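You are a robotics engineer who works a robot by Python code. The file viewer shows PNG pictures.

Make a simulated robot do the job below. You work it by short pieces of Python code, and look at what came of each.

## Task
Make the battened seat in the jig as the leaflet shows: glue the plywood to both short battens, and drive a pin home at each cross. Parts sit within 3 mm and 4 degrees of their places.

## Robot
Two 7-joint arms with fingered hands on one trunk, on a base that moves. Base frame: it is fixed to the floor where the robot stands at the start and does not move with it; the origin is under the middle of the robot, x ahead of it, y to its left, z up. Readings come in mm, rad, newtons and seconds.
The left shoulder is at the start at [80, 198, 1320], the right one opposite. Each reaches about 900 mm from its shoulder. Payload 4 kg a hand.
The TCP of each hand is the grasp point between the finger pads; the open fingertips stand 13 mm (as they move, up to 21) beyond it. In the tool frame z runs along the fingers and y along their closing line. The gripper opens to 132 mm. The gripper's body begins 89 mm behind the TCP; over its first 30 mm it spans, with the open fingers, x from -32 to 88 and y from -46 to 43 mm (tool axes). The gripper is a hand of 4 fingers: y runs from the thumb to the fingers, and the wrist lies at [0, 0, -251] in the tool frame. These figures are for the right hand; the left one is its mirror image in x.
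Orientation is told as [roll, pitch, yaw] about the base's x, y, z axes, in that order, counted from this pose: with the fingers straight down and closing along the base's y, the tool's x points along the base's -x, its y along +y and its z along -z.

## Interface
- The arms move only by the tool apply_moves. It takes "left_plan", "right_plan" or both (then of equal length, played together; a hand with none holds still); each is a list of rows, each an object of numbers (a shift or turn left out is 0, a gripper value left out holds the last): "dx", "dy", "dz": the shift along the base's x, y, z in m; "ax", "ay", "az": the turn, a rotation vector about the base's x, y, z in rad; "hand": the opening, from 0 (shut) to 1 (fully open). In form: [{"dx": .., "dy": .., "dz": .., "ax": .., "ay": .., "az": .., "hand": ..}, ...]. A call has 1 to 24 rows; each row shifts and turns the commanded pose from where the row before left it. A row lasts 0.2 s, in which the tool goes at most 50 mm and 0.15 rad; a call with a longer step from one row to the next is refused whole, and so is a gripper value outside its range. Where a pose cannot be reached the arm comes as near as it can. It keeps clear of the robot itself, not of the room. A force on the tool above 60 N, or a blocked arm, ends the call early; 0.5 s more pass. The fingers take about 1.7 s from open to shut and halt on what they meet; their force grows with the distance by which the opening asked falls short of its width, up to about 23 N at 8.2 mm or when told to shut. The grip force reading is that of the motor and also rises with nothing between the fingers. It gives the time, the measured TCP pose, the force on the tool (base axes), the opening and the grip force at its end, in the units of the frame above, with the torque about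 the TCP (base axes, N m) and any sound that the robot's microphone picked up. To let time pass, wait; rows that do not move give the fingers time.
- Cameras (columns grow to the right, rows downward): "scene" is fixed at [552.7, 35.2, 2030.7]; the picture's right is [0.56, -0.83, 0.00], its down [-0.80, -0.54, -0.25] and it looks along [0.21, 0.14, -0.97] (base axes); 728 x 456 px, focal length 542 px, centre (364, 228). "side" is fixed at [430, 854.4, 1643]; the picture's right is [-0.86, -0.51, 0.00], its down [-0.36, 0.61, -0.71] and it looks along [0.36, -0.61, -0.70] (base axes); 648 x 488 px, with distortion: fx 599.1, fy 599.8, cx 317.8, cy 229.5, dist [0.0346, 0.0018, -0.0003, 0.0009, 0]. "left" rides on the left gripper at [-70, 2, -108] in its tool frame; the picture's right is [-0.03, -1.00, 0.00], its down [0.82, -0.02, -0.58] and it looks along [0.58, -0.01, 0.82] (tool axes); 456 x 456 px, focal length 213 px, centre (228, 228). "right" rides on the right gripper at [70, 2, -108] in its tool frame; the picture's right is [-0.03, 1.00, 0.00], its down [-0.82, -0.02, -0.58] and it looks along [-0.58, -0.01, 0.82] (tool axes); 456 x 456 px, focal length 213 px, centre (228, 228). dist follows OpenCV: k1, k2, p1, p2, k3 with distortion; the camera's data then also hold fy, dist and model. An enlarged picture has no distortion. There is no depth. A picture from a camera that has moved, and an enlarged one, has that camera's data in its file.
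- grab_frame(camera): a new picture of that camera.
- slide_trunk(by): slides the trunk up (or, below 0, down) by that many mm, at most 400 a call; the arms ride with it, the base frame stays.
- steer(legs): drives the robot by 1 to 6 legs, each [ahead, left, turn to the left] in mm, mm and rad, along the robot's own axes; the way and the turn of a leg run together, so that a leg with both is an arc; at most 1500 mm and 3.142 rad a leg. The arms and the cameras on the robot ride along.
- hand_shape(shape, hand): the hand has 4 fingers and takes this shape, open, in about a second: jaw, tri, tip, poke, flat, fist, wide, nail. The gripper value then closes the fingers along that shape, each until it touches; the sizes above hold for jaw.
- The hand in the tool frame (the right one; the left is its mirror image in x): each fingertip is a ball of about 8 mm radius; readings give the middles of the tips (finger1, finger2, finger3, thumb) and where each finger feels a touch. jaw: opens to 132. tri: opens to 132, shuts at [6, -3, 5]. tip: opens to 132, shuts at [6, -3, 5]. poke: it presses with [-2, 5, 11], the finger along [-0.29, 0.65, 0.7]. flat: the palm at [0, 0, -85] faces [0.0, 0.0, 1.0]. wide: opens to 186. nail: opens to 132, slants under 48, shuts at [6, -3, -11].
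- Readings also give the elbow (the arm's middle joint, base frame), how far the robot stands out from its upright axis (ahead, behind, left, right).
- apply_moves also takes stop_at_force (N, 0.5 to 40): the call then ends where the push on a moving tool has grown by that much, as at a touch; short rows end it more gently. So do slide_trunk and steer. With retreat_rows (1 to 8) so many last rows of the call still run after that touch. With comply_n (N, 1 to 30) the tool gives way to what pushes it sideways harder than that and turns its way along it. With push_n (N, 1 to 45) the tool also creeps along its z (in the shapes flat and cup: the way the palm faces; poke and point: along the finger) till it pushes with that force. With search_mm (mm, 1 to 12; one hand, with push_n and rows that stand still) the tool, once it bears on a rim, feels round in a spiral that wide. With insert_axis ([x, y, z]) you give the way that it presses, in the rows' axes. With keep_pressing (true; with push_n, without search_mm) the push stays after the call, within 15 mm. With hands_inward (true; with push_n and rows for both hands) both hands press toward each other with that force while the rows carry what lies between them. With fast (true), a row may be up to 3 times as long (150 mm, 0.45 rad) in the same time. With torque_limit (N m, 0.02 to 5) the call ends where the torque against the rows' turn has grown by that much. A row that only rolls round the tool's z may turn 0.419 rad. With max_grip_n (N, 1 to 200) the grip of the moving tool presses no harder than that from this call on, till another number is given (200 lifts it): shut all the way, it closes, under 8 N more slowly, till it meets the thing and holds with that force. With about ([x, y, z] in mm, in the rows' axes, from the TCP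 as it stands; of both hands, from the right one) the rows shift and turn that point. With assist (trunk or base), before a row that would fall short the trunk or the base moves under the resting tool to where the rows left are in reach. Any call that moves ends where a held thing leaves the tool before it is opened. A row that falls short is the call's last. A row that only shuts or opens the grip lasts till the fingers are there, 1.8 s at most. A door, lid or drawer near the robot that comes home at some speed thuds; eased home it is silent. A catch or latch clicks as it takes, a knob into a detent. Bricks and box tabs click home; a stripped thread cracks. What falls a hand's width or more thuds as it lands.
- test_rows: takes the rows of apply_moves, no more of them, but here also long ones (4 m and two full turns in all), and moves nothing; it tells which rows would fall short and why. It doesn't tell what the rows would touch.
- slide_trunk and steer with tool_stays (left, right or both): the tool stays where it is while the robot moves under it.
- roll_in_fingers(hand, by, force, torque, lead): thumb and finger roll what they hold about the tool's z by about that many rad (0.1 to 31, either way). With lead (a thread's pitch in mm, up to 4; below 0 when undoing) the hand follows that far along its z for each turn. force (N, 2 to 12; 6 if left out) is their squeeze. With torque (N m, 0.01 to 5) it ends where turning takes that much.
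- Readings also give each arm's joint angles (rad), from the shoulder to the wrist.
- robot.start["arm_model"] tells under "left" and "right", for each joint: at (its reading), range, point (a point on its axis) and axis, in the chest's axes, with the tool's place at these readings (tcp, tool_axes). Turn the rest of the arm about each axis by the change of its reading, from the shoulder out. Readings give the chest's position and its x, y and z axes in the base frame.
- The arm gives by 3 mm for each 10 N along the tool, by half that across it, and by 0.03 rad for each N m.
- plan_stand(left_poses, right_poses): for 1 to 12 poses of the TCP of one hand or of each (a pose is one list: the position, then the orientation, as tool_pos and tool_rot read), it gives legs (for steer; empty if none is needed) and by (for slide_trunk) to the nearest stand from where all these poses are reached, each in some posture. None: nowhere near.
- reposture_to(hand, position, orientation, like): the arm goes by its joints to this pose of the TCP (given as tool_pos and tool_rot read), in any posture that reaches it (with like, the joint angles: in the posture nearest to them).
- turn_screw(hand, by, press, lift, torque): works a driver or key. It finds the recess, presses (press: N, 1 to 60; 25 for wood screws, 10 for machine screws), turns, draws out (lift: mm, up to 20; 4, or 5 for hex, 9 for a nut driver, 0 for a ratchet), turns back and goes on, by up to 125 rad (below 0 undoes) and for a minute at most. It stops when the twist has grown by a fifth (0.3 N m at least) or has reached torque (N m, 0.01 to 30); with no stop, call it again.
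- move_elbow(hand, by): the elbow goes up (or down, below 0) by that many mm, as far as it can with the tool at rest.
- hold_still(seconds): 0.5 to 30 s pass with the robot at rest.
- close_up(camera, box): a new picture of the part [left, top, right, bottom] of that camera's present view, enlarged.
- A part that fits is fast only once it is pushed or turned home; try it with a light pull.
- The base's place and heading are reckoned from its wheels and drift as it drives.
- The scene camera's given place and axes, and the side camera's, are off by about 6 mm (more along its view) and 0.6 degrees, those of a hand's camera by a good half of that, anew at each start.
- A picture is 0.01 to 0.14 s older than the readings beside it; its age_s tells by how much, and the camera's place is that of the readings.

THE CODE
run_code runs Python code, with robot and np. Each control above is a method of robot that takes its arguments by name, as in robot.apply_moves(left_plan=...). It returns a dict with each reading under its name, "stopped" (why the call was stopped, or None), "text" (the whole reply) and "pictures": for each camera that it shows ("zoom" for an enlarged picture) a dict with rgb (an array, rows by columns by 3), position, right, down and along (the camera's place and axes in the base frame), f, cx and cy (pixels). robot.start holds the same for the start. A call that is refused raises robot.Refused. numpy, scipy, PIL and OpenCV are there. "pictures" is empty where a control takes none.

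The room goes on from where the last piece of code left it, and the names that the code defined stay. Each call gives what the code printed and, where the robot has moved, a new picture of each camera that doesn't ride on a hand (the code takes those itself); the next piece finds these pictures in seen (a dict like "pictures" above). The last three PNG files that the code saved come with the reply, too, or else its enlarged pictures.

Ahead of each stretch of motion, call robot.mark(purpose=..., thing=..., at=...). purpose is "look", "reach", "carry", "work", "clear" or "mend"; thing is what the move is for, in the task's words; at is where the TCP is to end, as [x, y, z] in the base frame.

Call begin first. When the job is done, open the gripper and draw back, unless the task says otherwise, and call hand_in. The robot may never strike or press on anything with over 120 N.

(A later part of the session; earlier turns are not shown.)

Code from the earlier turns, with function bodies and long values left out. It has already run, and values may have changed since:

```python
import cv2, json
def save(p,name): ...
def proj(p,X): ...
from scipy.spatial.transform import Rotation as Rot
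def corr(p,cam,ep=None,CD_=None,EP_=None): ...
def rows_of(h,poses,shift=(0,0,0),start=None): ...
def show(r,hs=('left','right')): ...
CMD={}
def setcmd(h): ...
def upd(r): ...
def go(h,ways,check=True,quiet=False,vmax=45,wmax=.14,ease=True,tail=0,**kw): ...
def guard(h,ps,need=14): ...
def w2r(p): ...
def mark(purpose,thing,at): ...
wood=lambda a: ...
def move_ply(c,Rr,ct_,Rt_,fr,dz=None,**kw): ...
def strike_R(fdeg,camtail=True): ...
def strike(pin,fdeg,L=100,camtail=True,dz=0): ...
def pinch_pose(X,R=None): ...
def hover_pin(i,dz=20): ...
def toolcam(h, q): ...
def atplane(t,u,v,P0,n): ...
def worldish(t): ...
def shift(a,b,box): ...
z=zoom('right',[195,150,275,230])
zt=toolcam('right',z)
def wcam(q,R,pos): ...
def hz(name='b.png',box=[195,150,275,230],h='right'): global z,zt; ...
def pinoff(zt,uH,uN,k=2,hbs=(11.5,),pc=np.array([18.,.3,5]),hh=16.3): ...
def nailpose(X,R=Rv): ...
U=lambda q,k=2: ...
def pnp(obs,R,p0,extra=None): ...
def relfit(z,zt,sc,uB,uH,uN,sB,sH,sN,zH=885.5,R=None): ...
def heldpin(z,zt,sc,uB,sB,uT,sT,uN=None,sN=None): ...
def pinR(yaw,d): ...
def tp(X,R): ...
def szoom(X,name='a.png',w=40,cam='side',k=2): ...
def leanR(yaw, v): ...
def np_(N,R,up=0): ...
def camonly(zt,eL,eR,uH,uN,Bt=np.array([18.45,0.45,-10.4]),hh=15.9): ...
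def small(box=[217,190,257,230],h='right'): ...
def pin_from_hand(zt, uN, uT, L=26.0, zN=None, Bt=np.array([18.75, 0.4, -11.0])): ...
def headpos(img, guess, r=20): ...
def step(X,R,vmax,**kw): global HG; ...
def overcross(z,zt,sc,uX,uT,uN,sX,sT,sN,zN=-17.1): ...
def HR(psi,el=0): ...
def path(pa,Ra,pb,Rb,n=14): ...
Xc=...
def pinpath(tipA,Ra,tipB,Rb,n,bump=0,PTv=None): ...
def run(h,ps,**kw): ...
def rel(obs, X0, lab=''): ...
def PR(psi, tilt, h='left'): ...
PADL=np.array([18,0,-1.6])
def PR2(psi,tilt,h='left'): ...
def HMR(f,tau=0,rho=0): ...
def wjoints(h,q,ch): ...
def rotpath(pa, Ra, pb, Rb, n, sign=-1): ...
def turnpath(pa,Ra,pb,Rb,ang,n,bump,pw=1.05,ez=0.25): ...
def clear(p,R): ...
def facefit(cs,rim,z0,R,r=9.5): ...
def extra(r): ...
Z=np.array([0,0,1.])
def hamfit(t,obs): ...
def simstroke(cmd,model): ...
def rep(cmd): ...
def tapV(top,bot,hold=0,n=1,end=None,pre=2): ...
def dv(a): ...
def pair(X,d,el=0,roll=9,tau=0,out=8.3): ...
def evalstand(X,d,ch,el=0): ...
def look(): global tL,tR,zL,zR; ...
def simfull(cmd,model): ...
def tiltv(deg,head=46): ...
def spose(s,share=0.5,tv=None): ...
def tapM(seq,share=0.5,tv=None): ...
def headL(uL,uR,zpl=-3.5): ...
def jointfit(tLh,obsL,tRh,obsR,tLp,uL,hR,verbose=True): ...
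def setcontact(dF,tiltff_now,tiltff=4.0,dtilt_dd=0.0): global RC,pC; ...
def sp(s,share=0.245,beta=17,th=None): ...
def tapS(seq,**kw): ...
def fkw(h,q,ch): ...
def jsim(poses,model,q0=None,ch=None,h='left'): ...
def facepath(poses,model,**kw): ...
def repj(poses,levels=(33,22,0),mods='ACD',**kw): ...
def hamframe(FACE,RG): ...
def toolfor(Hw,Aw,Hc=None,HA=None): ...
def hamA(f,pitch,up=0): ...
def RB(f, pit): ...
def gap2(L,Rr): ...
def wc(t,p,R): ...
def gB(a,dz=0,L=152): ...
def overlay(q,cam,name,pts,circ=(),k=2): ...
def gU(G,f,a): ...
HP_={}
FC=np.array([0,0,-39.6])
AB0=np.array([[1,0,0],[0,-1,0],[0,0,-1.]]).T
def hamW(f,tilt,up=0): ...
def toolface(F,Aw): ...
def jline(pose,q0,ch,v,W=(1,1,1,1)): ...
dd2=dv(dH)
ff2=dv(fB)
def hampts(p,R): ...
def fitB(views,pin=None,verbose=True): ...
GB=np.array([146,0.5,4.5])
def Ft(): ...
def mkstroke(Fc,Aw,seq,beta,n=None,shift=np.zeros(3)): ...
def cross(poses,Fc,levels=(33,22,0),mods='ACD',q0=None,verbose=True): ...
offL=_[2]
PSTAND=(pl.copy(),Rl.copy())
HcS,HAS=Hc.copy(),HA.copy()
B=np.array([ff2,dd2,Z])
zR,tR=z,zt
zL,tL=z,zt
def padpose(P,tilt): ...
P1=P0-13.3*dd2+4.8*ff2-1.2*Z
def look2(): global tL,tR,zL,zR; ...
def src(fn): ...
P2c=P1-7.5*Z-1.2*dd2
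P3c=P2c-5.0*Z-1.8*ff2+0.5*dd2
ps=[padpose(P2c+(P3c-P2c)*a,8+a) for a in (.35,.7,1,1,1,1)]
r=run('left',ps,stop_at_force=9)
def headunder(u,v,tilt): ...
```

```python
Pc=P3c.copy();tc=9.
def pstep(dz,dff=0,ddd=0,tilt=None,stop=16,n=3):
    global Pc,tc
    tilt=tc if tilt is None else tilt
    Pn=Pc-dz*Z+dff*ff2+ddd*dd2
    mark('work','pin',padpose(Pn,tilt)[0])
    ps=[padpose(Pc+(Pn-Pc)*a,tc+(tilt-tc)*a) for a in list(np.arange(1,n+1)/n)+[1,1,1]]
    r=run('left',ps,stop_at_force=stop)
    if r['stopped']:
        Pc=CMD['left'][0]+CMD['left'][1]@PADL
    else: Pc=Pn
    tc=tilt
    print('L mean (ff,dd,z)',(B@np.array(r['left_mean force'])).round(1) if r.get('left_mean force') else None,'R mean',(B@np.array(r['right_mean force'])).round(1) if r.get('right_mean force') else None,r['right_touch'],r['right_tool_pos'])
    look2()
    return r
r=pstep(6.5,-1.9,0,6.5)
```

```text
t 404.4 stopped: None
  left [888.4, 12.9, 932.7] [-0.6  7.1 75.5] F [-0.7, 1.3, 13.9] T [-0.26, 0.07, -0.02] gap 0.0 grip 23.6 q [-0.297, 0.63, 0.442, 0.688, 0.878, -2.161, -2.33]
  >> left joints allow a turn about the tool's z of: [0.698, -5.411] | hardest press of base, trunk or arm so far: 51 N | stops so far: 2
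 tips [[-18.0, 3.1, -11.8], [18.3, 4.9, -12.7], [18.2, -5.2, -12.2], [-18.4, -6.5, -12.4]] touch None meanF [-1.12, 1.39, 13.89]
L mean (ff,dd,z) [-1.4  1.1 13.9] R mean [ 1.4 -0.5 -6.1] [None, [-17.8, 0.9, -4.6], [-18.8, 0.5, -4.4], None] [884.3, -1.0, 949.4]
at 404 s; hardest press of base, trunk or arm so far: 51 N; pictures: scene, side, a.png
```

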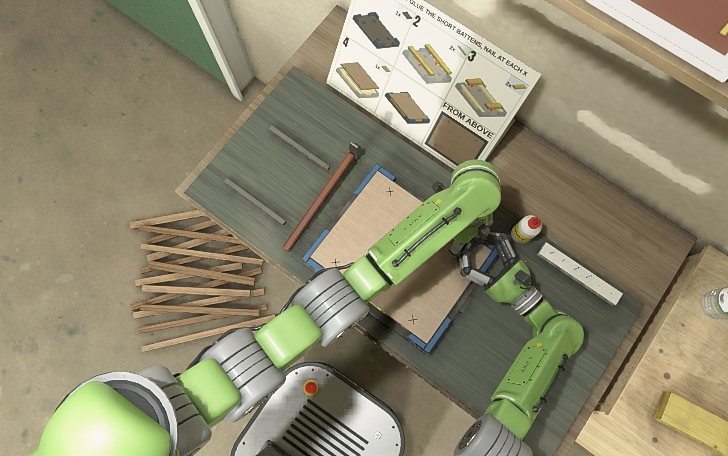

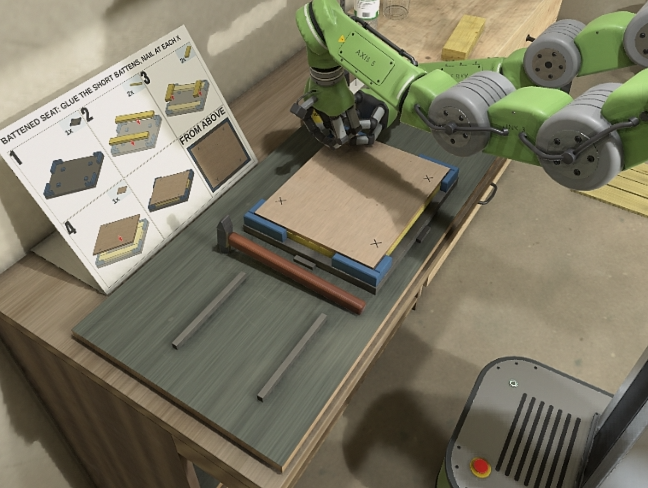

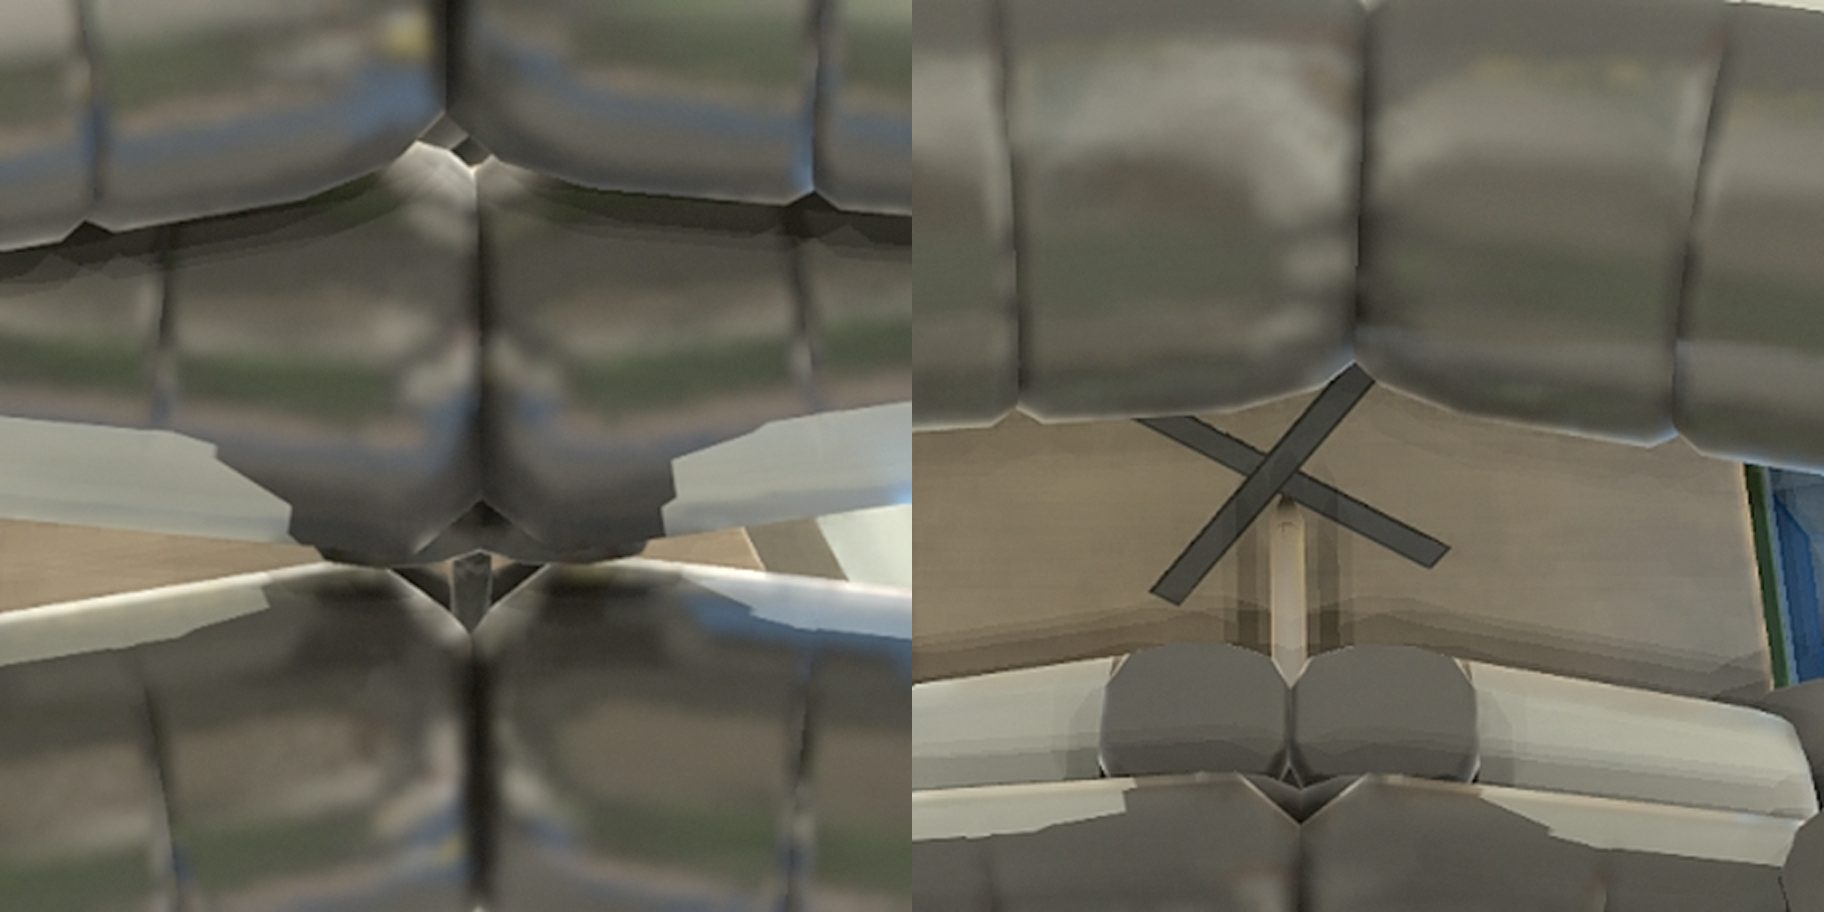

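```python
r=pstep(7,-2.5,0.3,5)
```

```text
t 405.9 stopped: None
  left [886.2, 12.3, 931.4] [-1.   6.3 75.7] F [0.2, 2.7, 22.6] T [-0.42, 0.11, 0.01] gap 0.0 grip 22.9 q [-0.302, 0.623, 0.443, 0.695, 0.86, -2.157, -2.321]
  >> left joints allow a turn about the tool's z of: [0.698, -5.411] | hardest press of base, trunk or arm so far: 51 N | stops so far: 2
 tips [[-18.0, 3.1, -11.8], [18.5, 5.2, -12.4], [17.7, -5.2, -13.6], [-18.4, -6.5, -12.4]] touch [None, None, [18.6, 0.0, -8.1], None] meanF [-0.13, 2.09, 22.94]
L mean (ff,dd,z) [-0.6  2.  22.9] R mean [-0.1 -0.8 -5.4] [None, [-18.4, -0.1, -4.9], [-19.2, -0.5, -5.3], None] [882.6, -0.5, 949.6]
at 406 s; hardest press of base, trunk or arm so far: 51 N; pictures: scene, side, a.png
```

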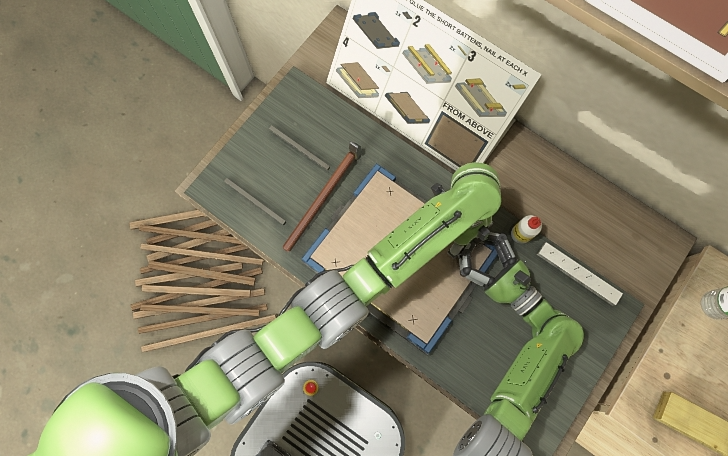

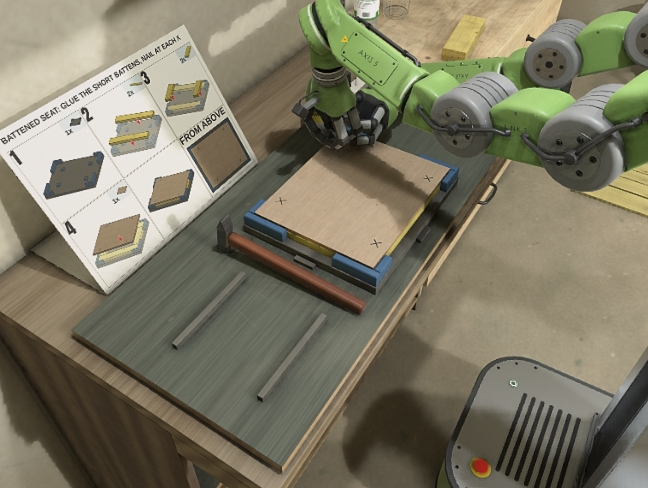

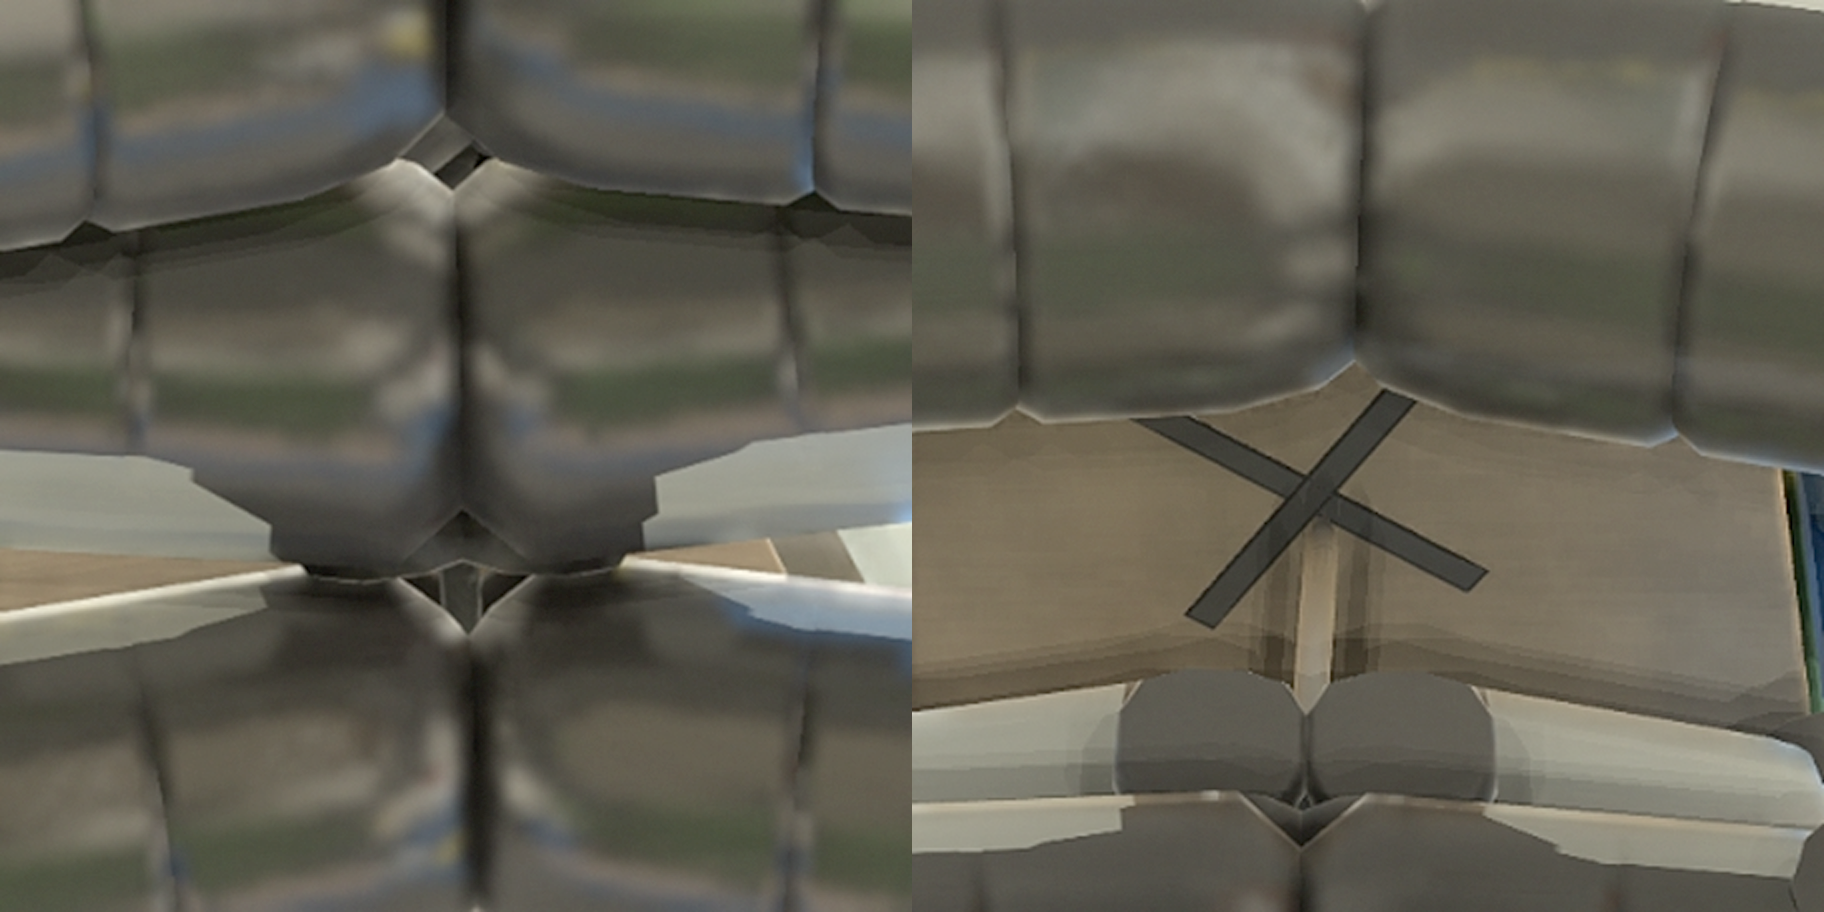

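```python
r=pstep(7,-1.0,0.3,4)
```

```text
t 407.4 stopped: None
  left [887.2, 14.2, 930.1] [-1.1  5.4 75.7] F [-0.1, 2.0, 30.6] T [-0.56, 0.13, 0.0] gap 0.0 grip 5.4 q [-0.309, 0.627, 0.435, 0.695, 0.84, -2.147, -2.327]
  >> left joints allow a turn about the tool's z of: [0.698, -5.411] | hardest press of base, trunk or arm so far: 51 N | stops so far: 2
 tips [[-18.6, 4.5, -10.3], [17.5, 5.9, -15.2], [18.1, -4.9, -14.5], [-18.4, -8.1, -11.4]] touch [None, [19.2, 1.3, -9.9], [19.8, 0.0, -9.6], None] meanF [-1.81, 1.79, 32.36]
L mean (ff,dd,z) [-2.2  1.3 32.4] R mean [ 1.4 -0.5 -6.6] [None, [-19.0, 1.7, -5.1], [-17.3, -1.2, -4.4], None] [882.8, -0.1, 950.2]
at 407 s; hardest press of base, trunk or arm so far: 51 N; pictures: scene, side, a.png
```

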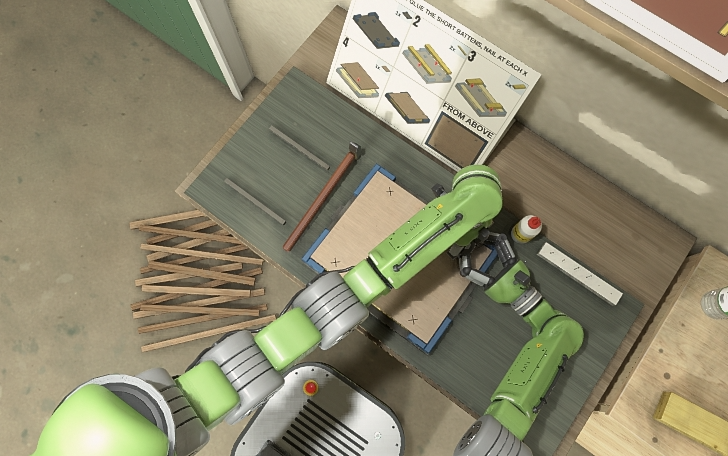

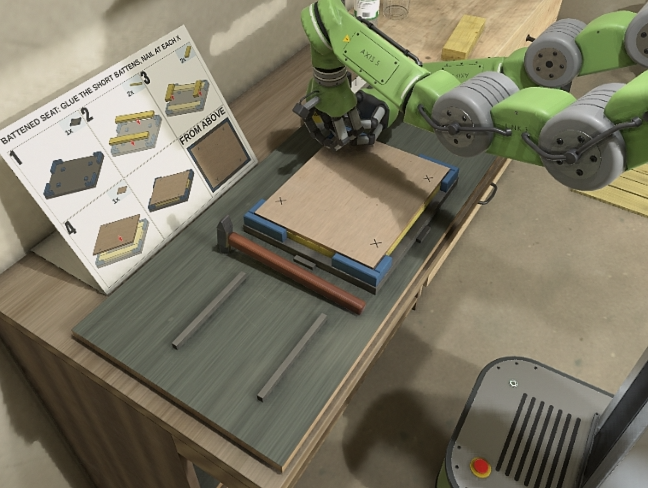

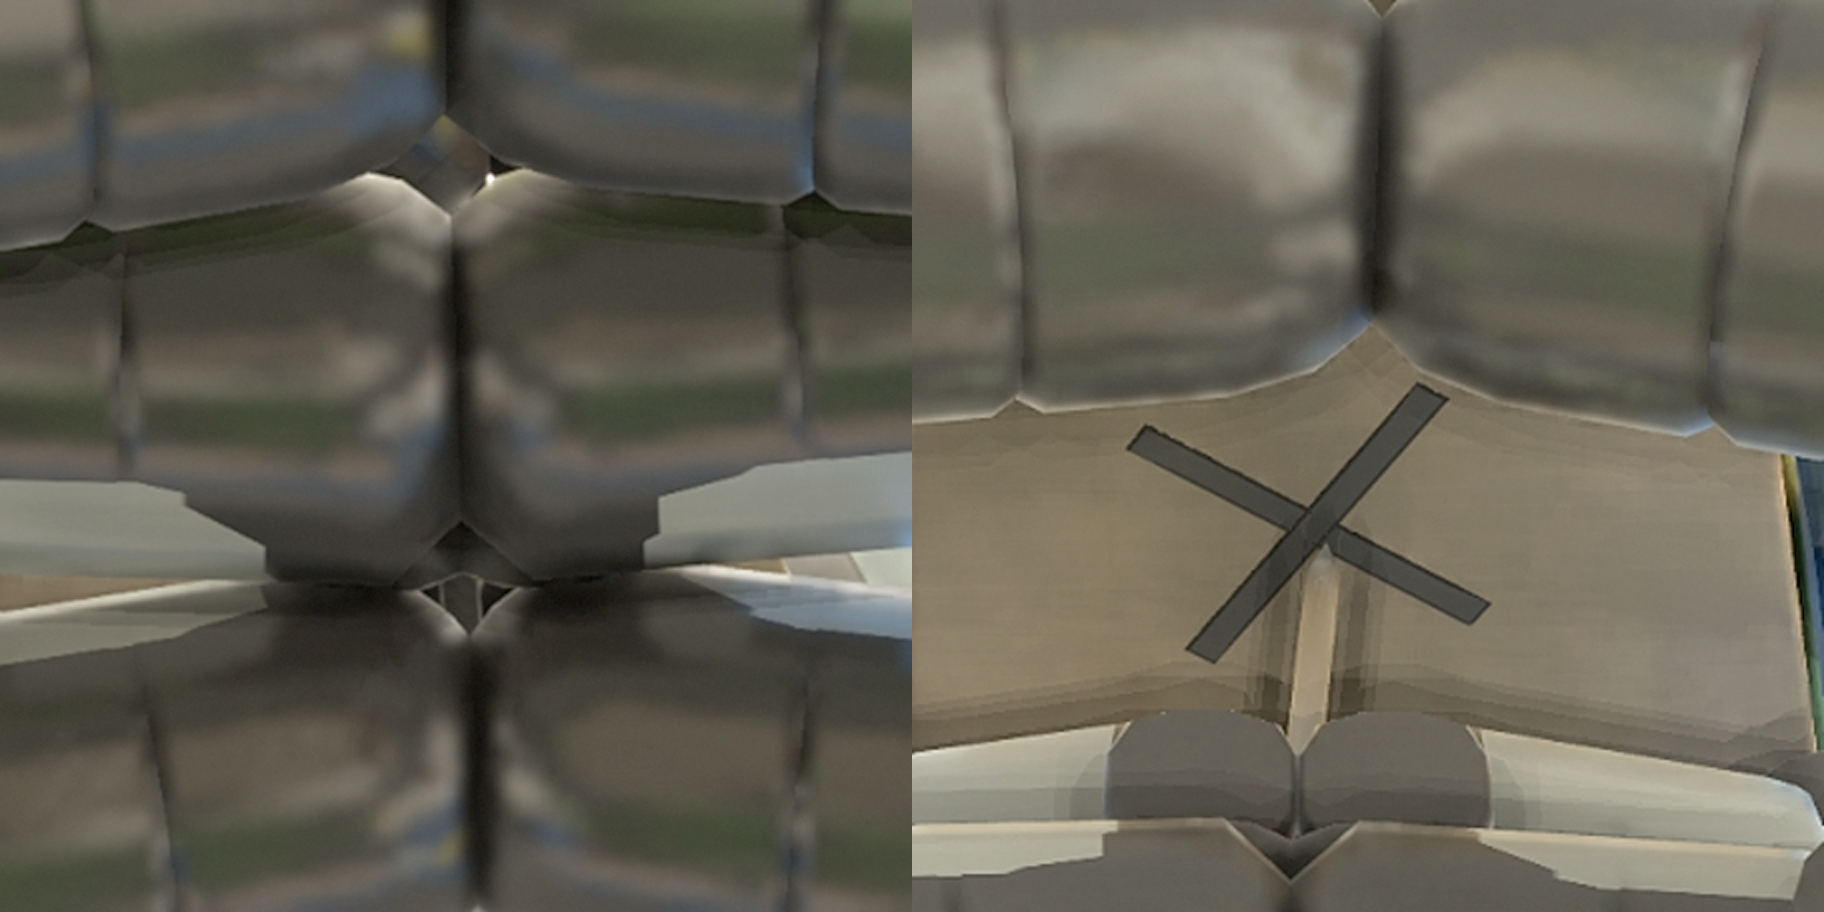

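```python
def pstep2(dz,dff=0,ddd=0,tilt=None,dR=(0,0,0),stop=None,n=4):
    global Pc,tc
    tilt=tc if tilt is None else tilt
    Pn=Pc-dz*Z+dff*ff2+ddd*dd2
    mark('work','pin',padpose(Pn,tilt)[0])
    al=list(np.arange(1,n+1)/n)+[1,1,1]
    Lp=[padpose(Pc+(Pn-Pc)*a,tc+(tilt-tc)*a) for a in al]
    pr,RR=CMD['right'];Rp=[(pr+a*(np.array(dR)@B),RR) for a in al]
    kw={} if stop is None else dict(stop_at_force=stop)
    r=robot.apply_moves(left_plan=rows_of('left',Lp),right_plan=rows_of('right',Rp),**kw);show(r)
    if r['stopped']:
        setcmd('left');setcmd('right');Pc=CMD['left'][0]+CMD['left'][1]@PADL
    else: Pc=Pn;CMD['left']=Lp[-1];CMD['right']=Rp[-1]
    tc=tilt
    print('L mean (ff,dd,z)',(B@np.array(r['left_mean force'])).round(1) if r.get('left_mean force') else None,'R mean',(B@np.array(r['right_mean force'])).round(1) if r.get('right_mean force') else None,r['right_touch'],r['left_touch'],r['left_fingertips'])
    look2()
    return r
r=pstep2(6.5,-1.1,0.2,3,dR=(0,0,-3.5))
```

```text
t 408.9 stopped: None
  left [884.9, 14.7, 919.3] [-0.6  4.4 75.5] F [-0.2, 5.4, 24.7] T [-0.53, 0.25, -0.03] gap 0.0 grip 5.5 q [-0.316, 0.621, 0.421, 0.698, 0.81, -2.135, -2.335]
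  right [880.9, -1.4, 941.9] [111.   89.7   6.9] F [0.7, -3.3, -16.2] T [-0.03, -0.14, 0.05] gap 0.0 grip 5.4 q [0.127, 0.408, 0.384, 0.36, 2.166, -1.756, 0.113]
  >> left joints allow a turn about the tool's z of: [0.698, -5.411] | right joints allow a turn about the tool's z of: [2.967, -3.142] | hardest press of base, trunk or arm so far: 51 N | stops so far: 2
L mean (ff,dd,z) [-2.3  5.3 25.3] R mean [  0.6  -3.8 -13.8] [None, [-20.1, 1.6, -5.3], [-14.8, -4.9, -3.8], None] [None, [19.9, 3.4, -8.6], None, None] [[-18.6, 4.5, -10.3], [17.4, 6.0, -14.1], [17.6, -2.7, -14.8], [-18.4, -8.1, -11.4]]
at 409 s; hardest press of base, trunk or arm so far: 51 N; pictures: scene, side, a.png
```

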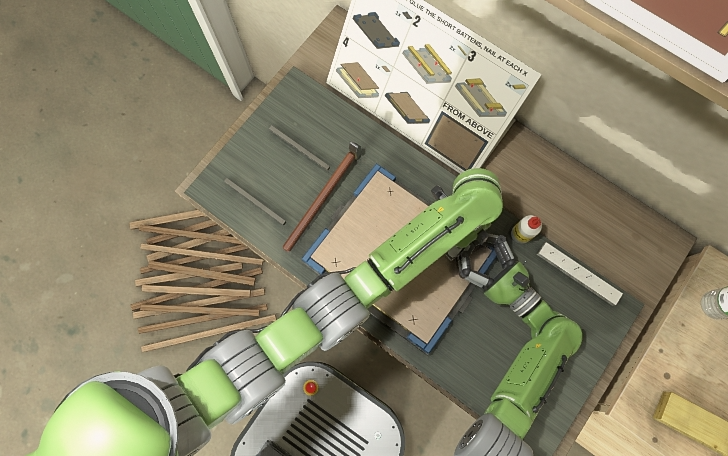

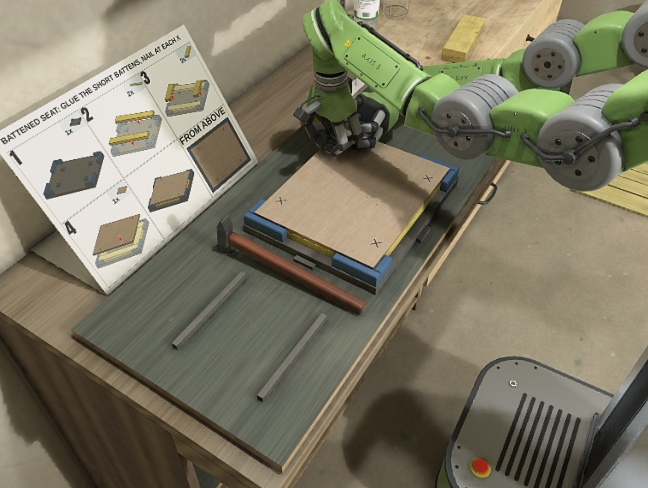

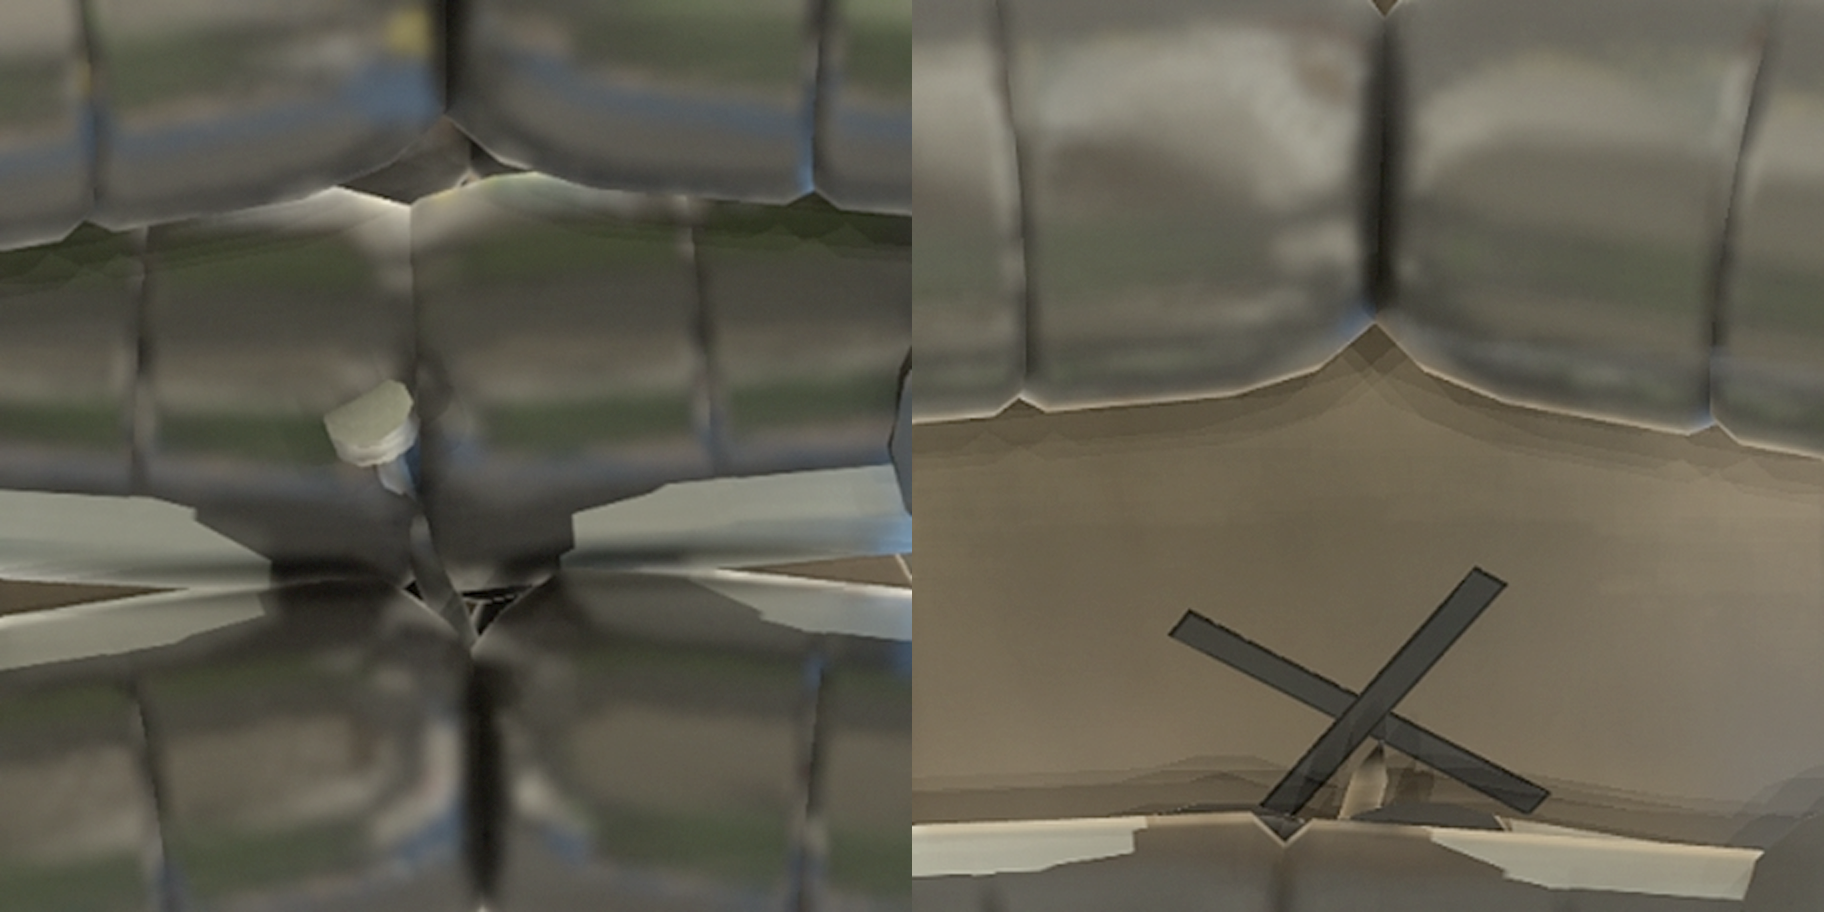

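```python
print(Pc,CMD['left'][0],CMD['right'][0])
Pn=Pc+29*Z+6.5*ff2
robot.mark(purpose='mend',thing='pin',at=w2r(padpose(Pn,tc)[0]))
ps=[padpose(Pc+(Pn-Pc)*a,tc) for a in (.25,.5,.75,.92,1,1,1)]
r=run('left',ps);Pc=Pn;print(r['right_contact_force'],r.get('right_mean force'),r['right_touch'],r['right_tool_pos'],r['right_fingertips'])
look2()
```

```text
[876.75558058  -3.74733251 907.00080869] [881.08394894  13.61280478 904.46095423] [880.70459919  -2.16283576 945.90080869]
t 410.8 stopped: None
  left [886.9, 14.7, 934.2] [ 0.1  3.2 75.7] F [0.5, 3.5, -1.0] T [-0.02, 0.02, 0.03] gap 0.0 grip 16.5 q [-0.325, 0.641, 0.445, 0.672, 0.82, -2.183, -2.297]
  >> left joints allow a turn about the tool's z of: [0.698, -5.411] | hardest press of base, trunk or arm so far: 51 N | stops so far: 2
 tips [[-17.9, 2.9, -11.2], [18.3, 3.7, -11.6], [17.8, -3.8, -12.1], [-17.8, -7.5, -11.1]] touch [None, None, [25.8, -30.5, -29.1], None] meanF [1.18, 3.23, -0.72]
[-0.6, -3.4, 0.3] [-1.08, -3.58, 0.37] [[15.1, 29.5, -6.7], [-20.3, 1.4, -5.3], [-17.9, 0.4, -4.5], None] [885.6, -2.2, 948.6] [[18.0, 5.2, -10.3], [-18.3, 6.2, -10.5], [-18.0, -5.5, -11.0], [18.5, -6.2, -11.0]]
at 411 s; hardest press of base, trunk or arm so far: 51 N; pictures: scene, side, a.png
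```

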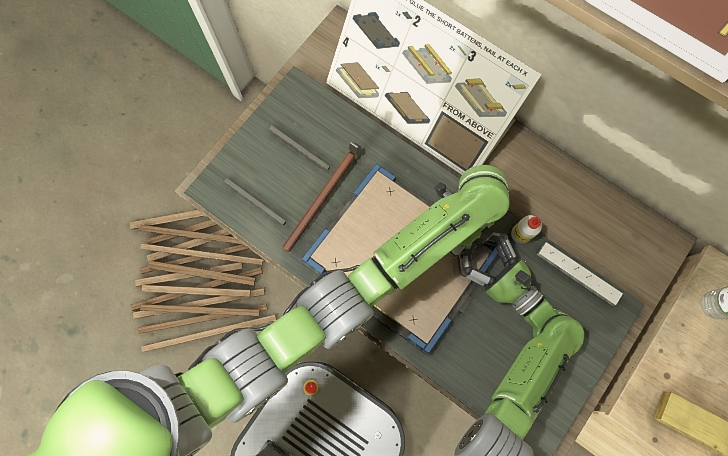

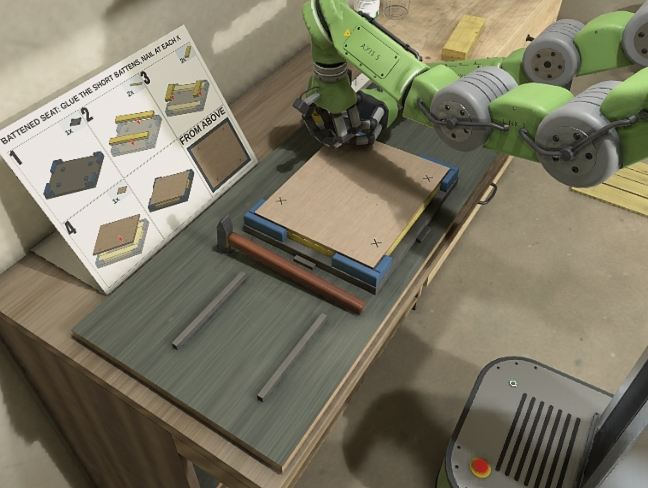

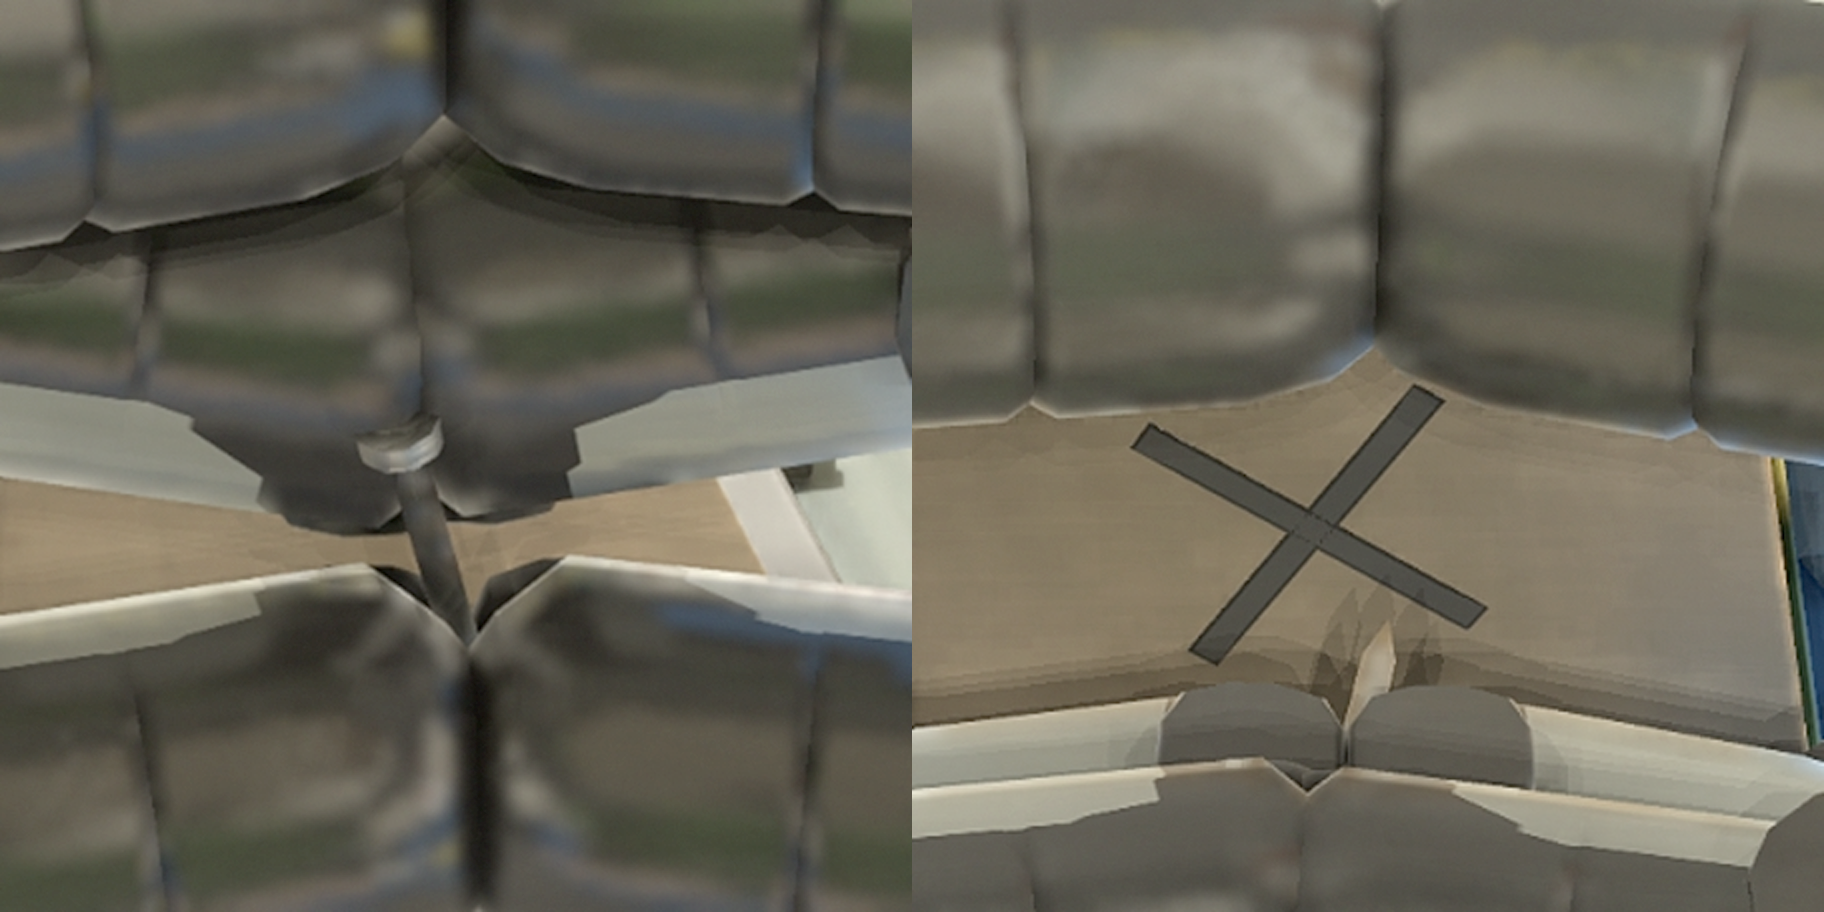

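```python
print(HP_,AB0,GB,offL)
Hw=PSTAND[0]+PSTAND[1]@HcS;Aw=PSTAND[1]@HAS;print(Hw,Aw.round(3))
qs=szoom(Hw-[110,0,20],'a.png',330,'side');qc=szoom(Hw-[120,0,10],'b.png',330,'scene')
for q,k,nm in((qs,'side','a.png'),(qc,'scene','b.png')):
    c=corr(q,k);im=U(q).copy()
    for P in list(HP_.values())+[np.array([-L,0,0]) for L in (50,100,146,200,267)]+[FC]:
        u,v=np.array(proj(c,Hw+Aw@np.array(P)))*2;cv2.circle(im,(int(u),int(v)),3,(0,255,255),-1)
    save(im,nm)
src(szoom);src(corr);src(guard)
```

```text
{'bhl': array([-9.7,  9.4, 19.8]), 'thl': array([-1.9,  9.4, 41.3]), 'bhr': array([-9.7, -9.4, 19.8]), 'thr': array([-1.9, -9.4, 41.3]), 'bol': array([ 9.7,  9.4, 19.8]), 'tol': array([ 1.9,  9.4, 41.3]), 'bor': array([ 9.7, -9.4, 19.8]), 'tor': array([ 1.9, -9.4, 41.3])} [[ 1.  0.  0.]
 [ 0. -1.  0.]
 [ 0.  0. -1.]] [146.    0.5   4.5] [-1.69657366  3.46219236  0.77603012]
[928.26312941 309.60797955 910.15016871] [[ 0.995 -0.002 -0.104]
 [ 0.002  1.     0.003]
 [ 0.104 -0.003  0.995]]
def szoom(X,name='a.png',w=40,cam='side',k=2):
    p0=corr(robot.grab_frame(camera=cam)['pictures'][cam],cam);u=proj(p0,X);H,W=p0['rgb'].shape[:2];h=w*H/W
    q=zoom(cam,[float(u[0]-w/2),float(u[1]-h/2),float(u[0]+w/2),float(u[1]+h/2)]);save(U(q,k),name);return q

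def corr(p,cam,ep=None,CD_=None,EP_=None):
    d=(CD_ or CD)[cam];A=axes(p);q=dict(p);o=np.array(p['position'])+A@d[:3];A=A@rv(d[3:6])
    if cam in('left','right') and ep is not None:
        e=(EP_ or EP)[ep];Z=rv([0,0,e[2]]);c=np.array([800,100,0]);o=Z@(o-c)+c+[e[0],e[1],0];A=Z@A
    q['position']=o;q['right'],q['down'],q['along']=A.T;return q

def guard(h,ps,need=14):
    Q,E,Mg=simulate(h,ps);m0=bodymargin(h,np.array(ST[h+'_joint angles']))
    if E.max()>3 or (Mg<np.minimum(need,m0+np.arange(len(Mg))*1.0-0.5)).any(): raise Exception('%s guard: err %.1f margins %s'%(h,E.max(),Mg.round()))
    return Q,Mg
at 411 s; hardest press of base, trunk or arm so far: 51 N; pictures: a.png, b.png
```

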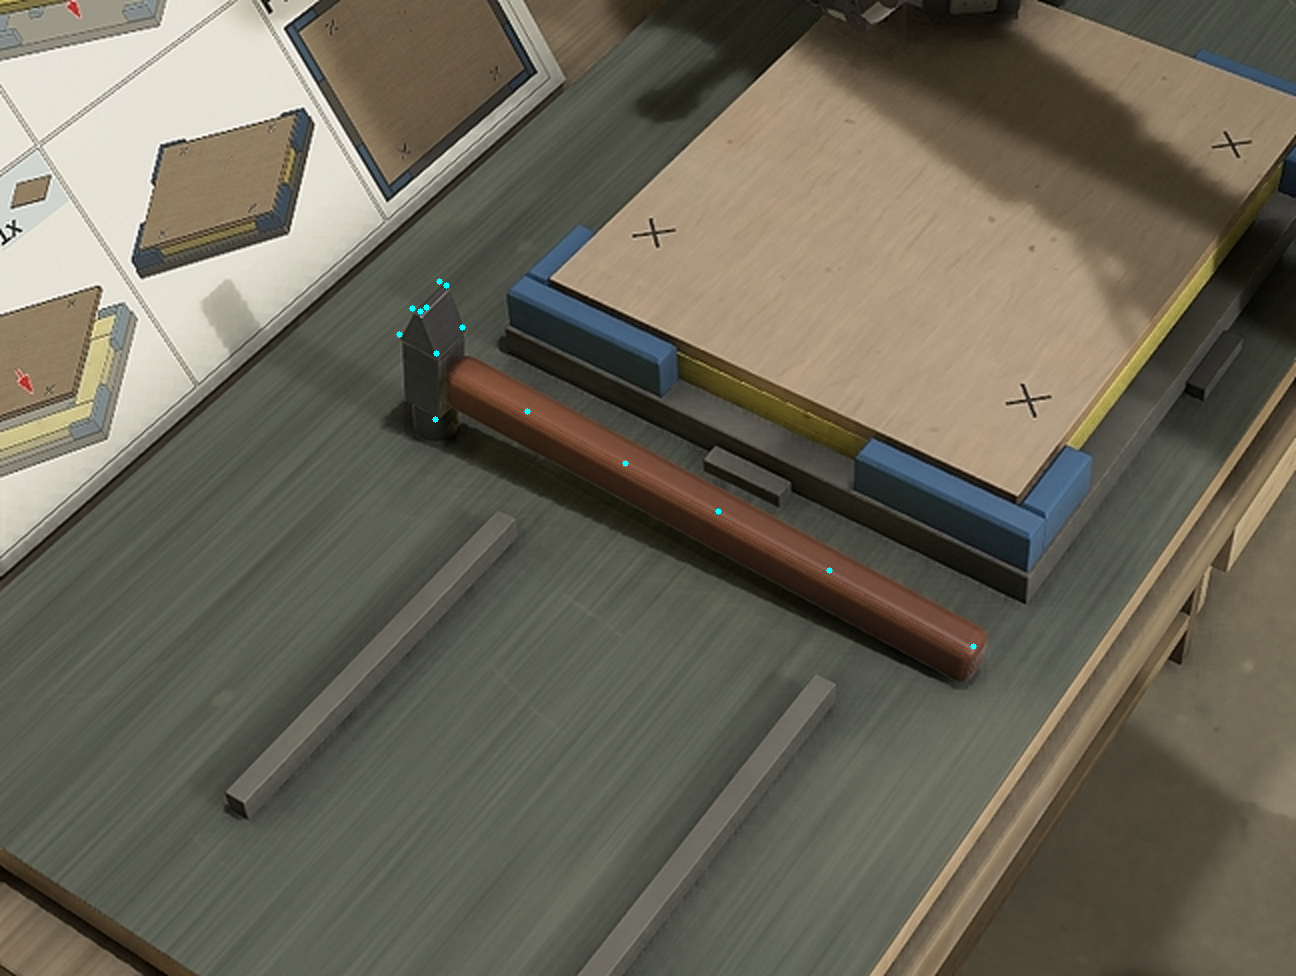

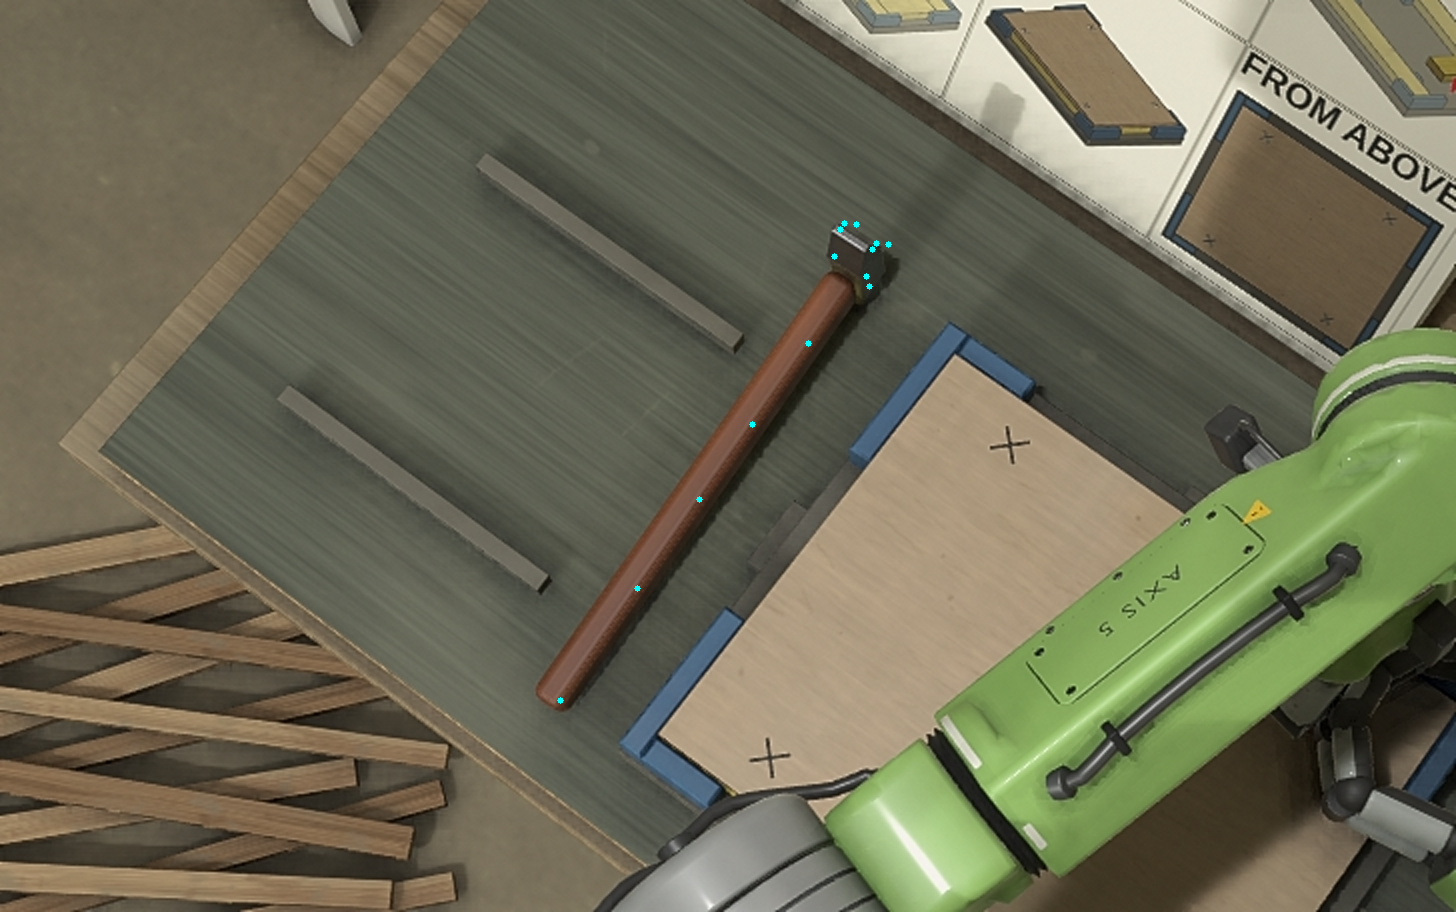

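```python
HwS,AwS=Hw.copy(),Aw.copy()
Rg=AwS@AB0.T;pg_=HwS-Rg@np.array([146,0,4.0]);print(pg_,Rg.round(3))
pl,Rl=CMD['left']
mid=Rot.from_matrix([Rl,Rg]).mean().as_matrix()
mark('reach','hammer',pg_)
r=go('left',[(pl+22*dd2+[0,0,6],Rl,None,14),(pl+70*dd2+[0,0,35],Rl),(np.array([830,220,1000.]),mid)])
r=robot.hand_shape(shape='jaw',hand='left');upd(r)
hz('b.png',[207,205,267,265],'right');zR,tR=z,zt
qs=szoom(Xc['FR']+[0,0,18],'c.png',40,'side')
print(r['right_tool_pos'],r['right_contact_force'],r['right_touch'])
```

```text
[782.63399197 309.33449974 899.01106924] [[ 0.995  0.002  0.104]
 [ 0.002 -1.    -0.003]
 [ 0.104  0.003 -0.995]]
t 414.1 stopped: None
  left [830.8, 221.6, 1001.5] [ -0.8   4.8 127.5] F [1.1, -1.0, 0.0] T [-0.01, 0.01, 0.02] gap 0.0 grip 23.2 q [0.056, 0.054, 1.152, 0.819, 1.108, -2.573, -1.48]
  >> left joints allow a turn about the tool's z of: [1.745, -4.712] | hardest press of base, trunk or arm so far: 51 N | stops so far: 2
  cmd [ 830.  220. 1000.] read-cmd [-2.2 -1.7  1.5] cam-cmd [ 0.5 -1.8 -0.7] [-0.19 -0.22 -0.29] meanF None
[884.3, 0.3, 946.6] [0.5, 0.0, 0.4] [None, [-18.6, -0.1, -3.6], [-17.7, -0.3, -4.1], None]
at 415 s; hardest press of base, trunk or arm so far: 51 N; pictures: scene, side, b.png, c.png
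```

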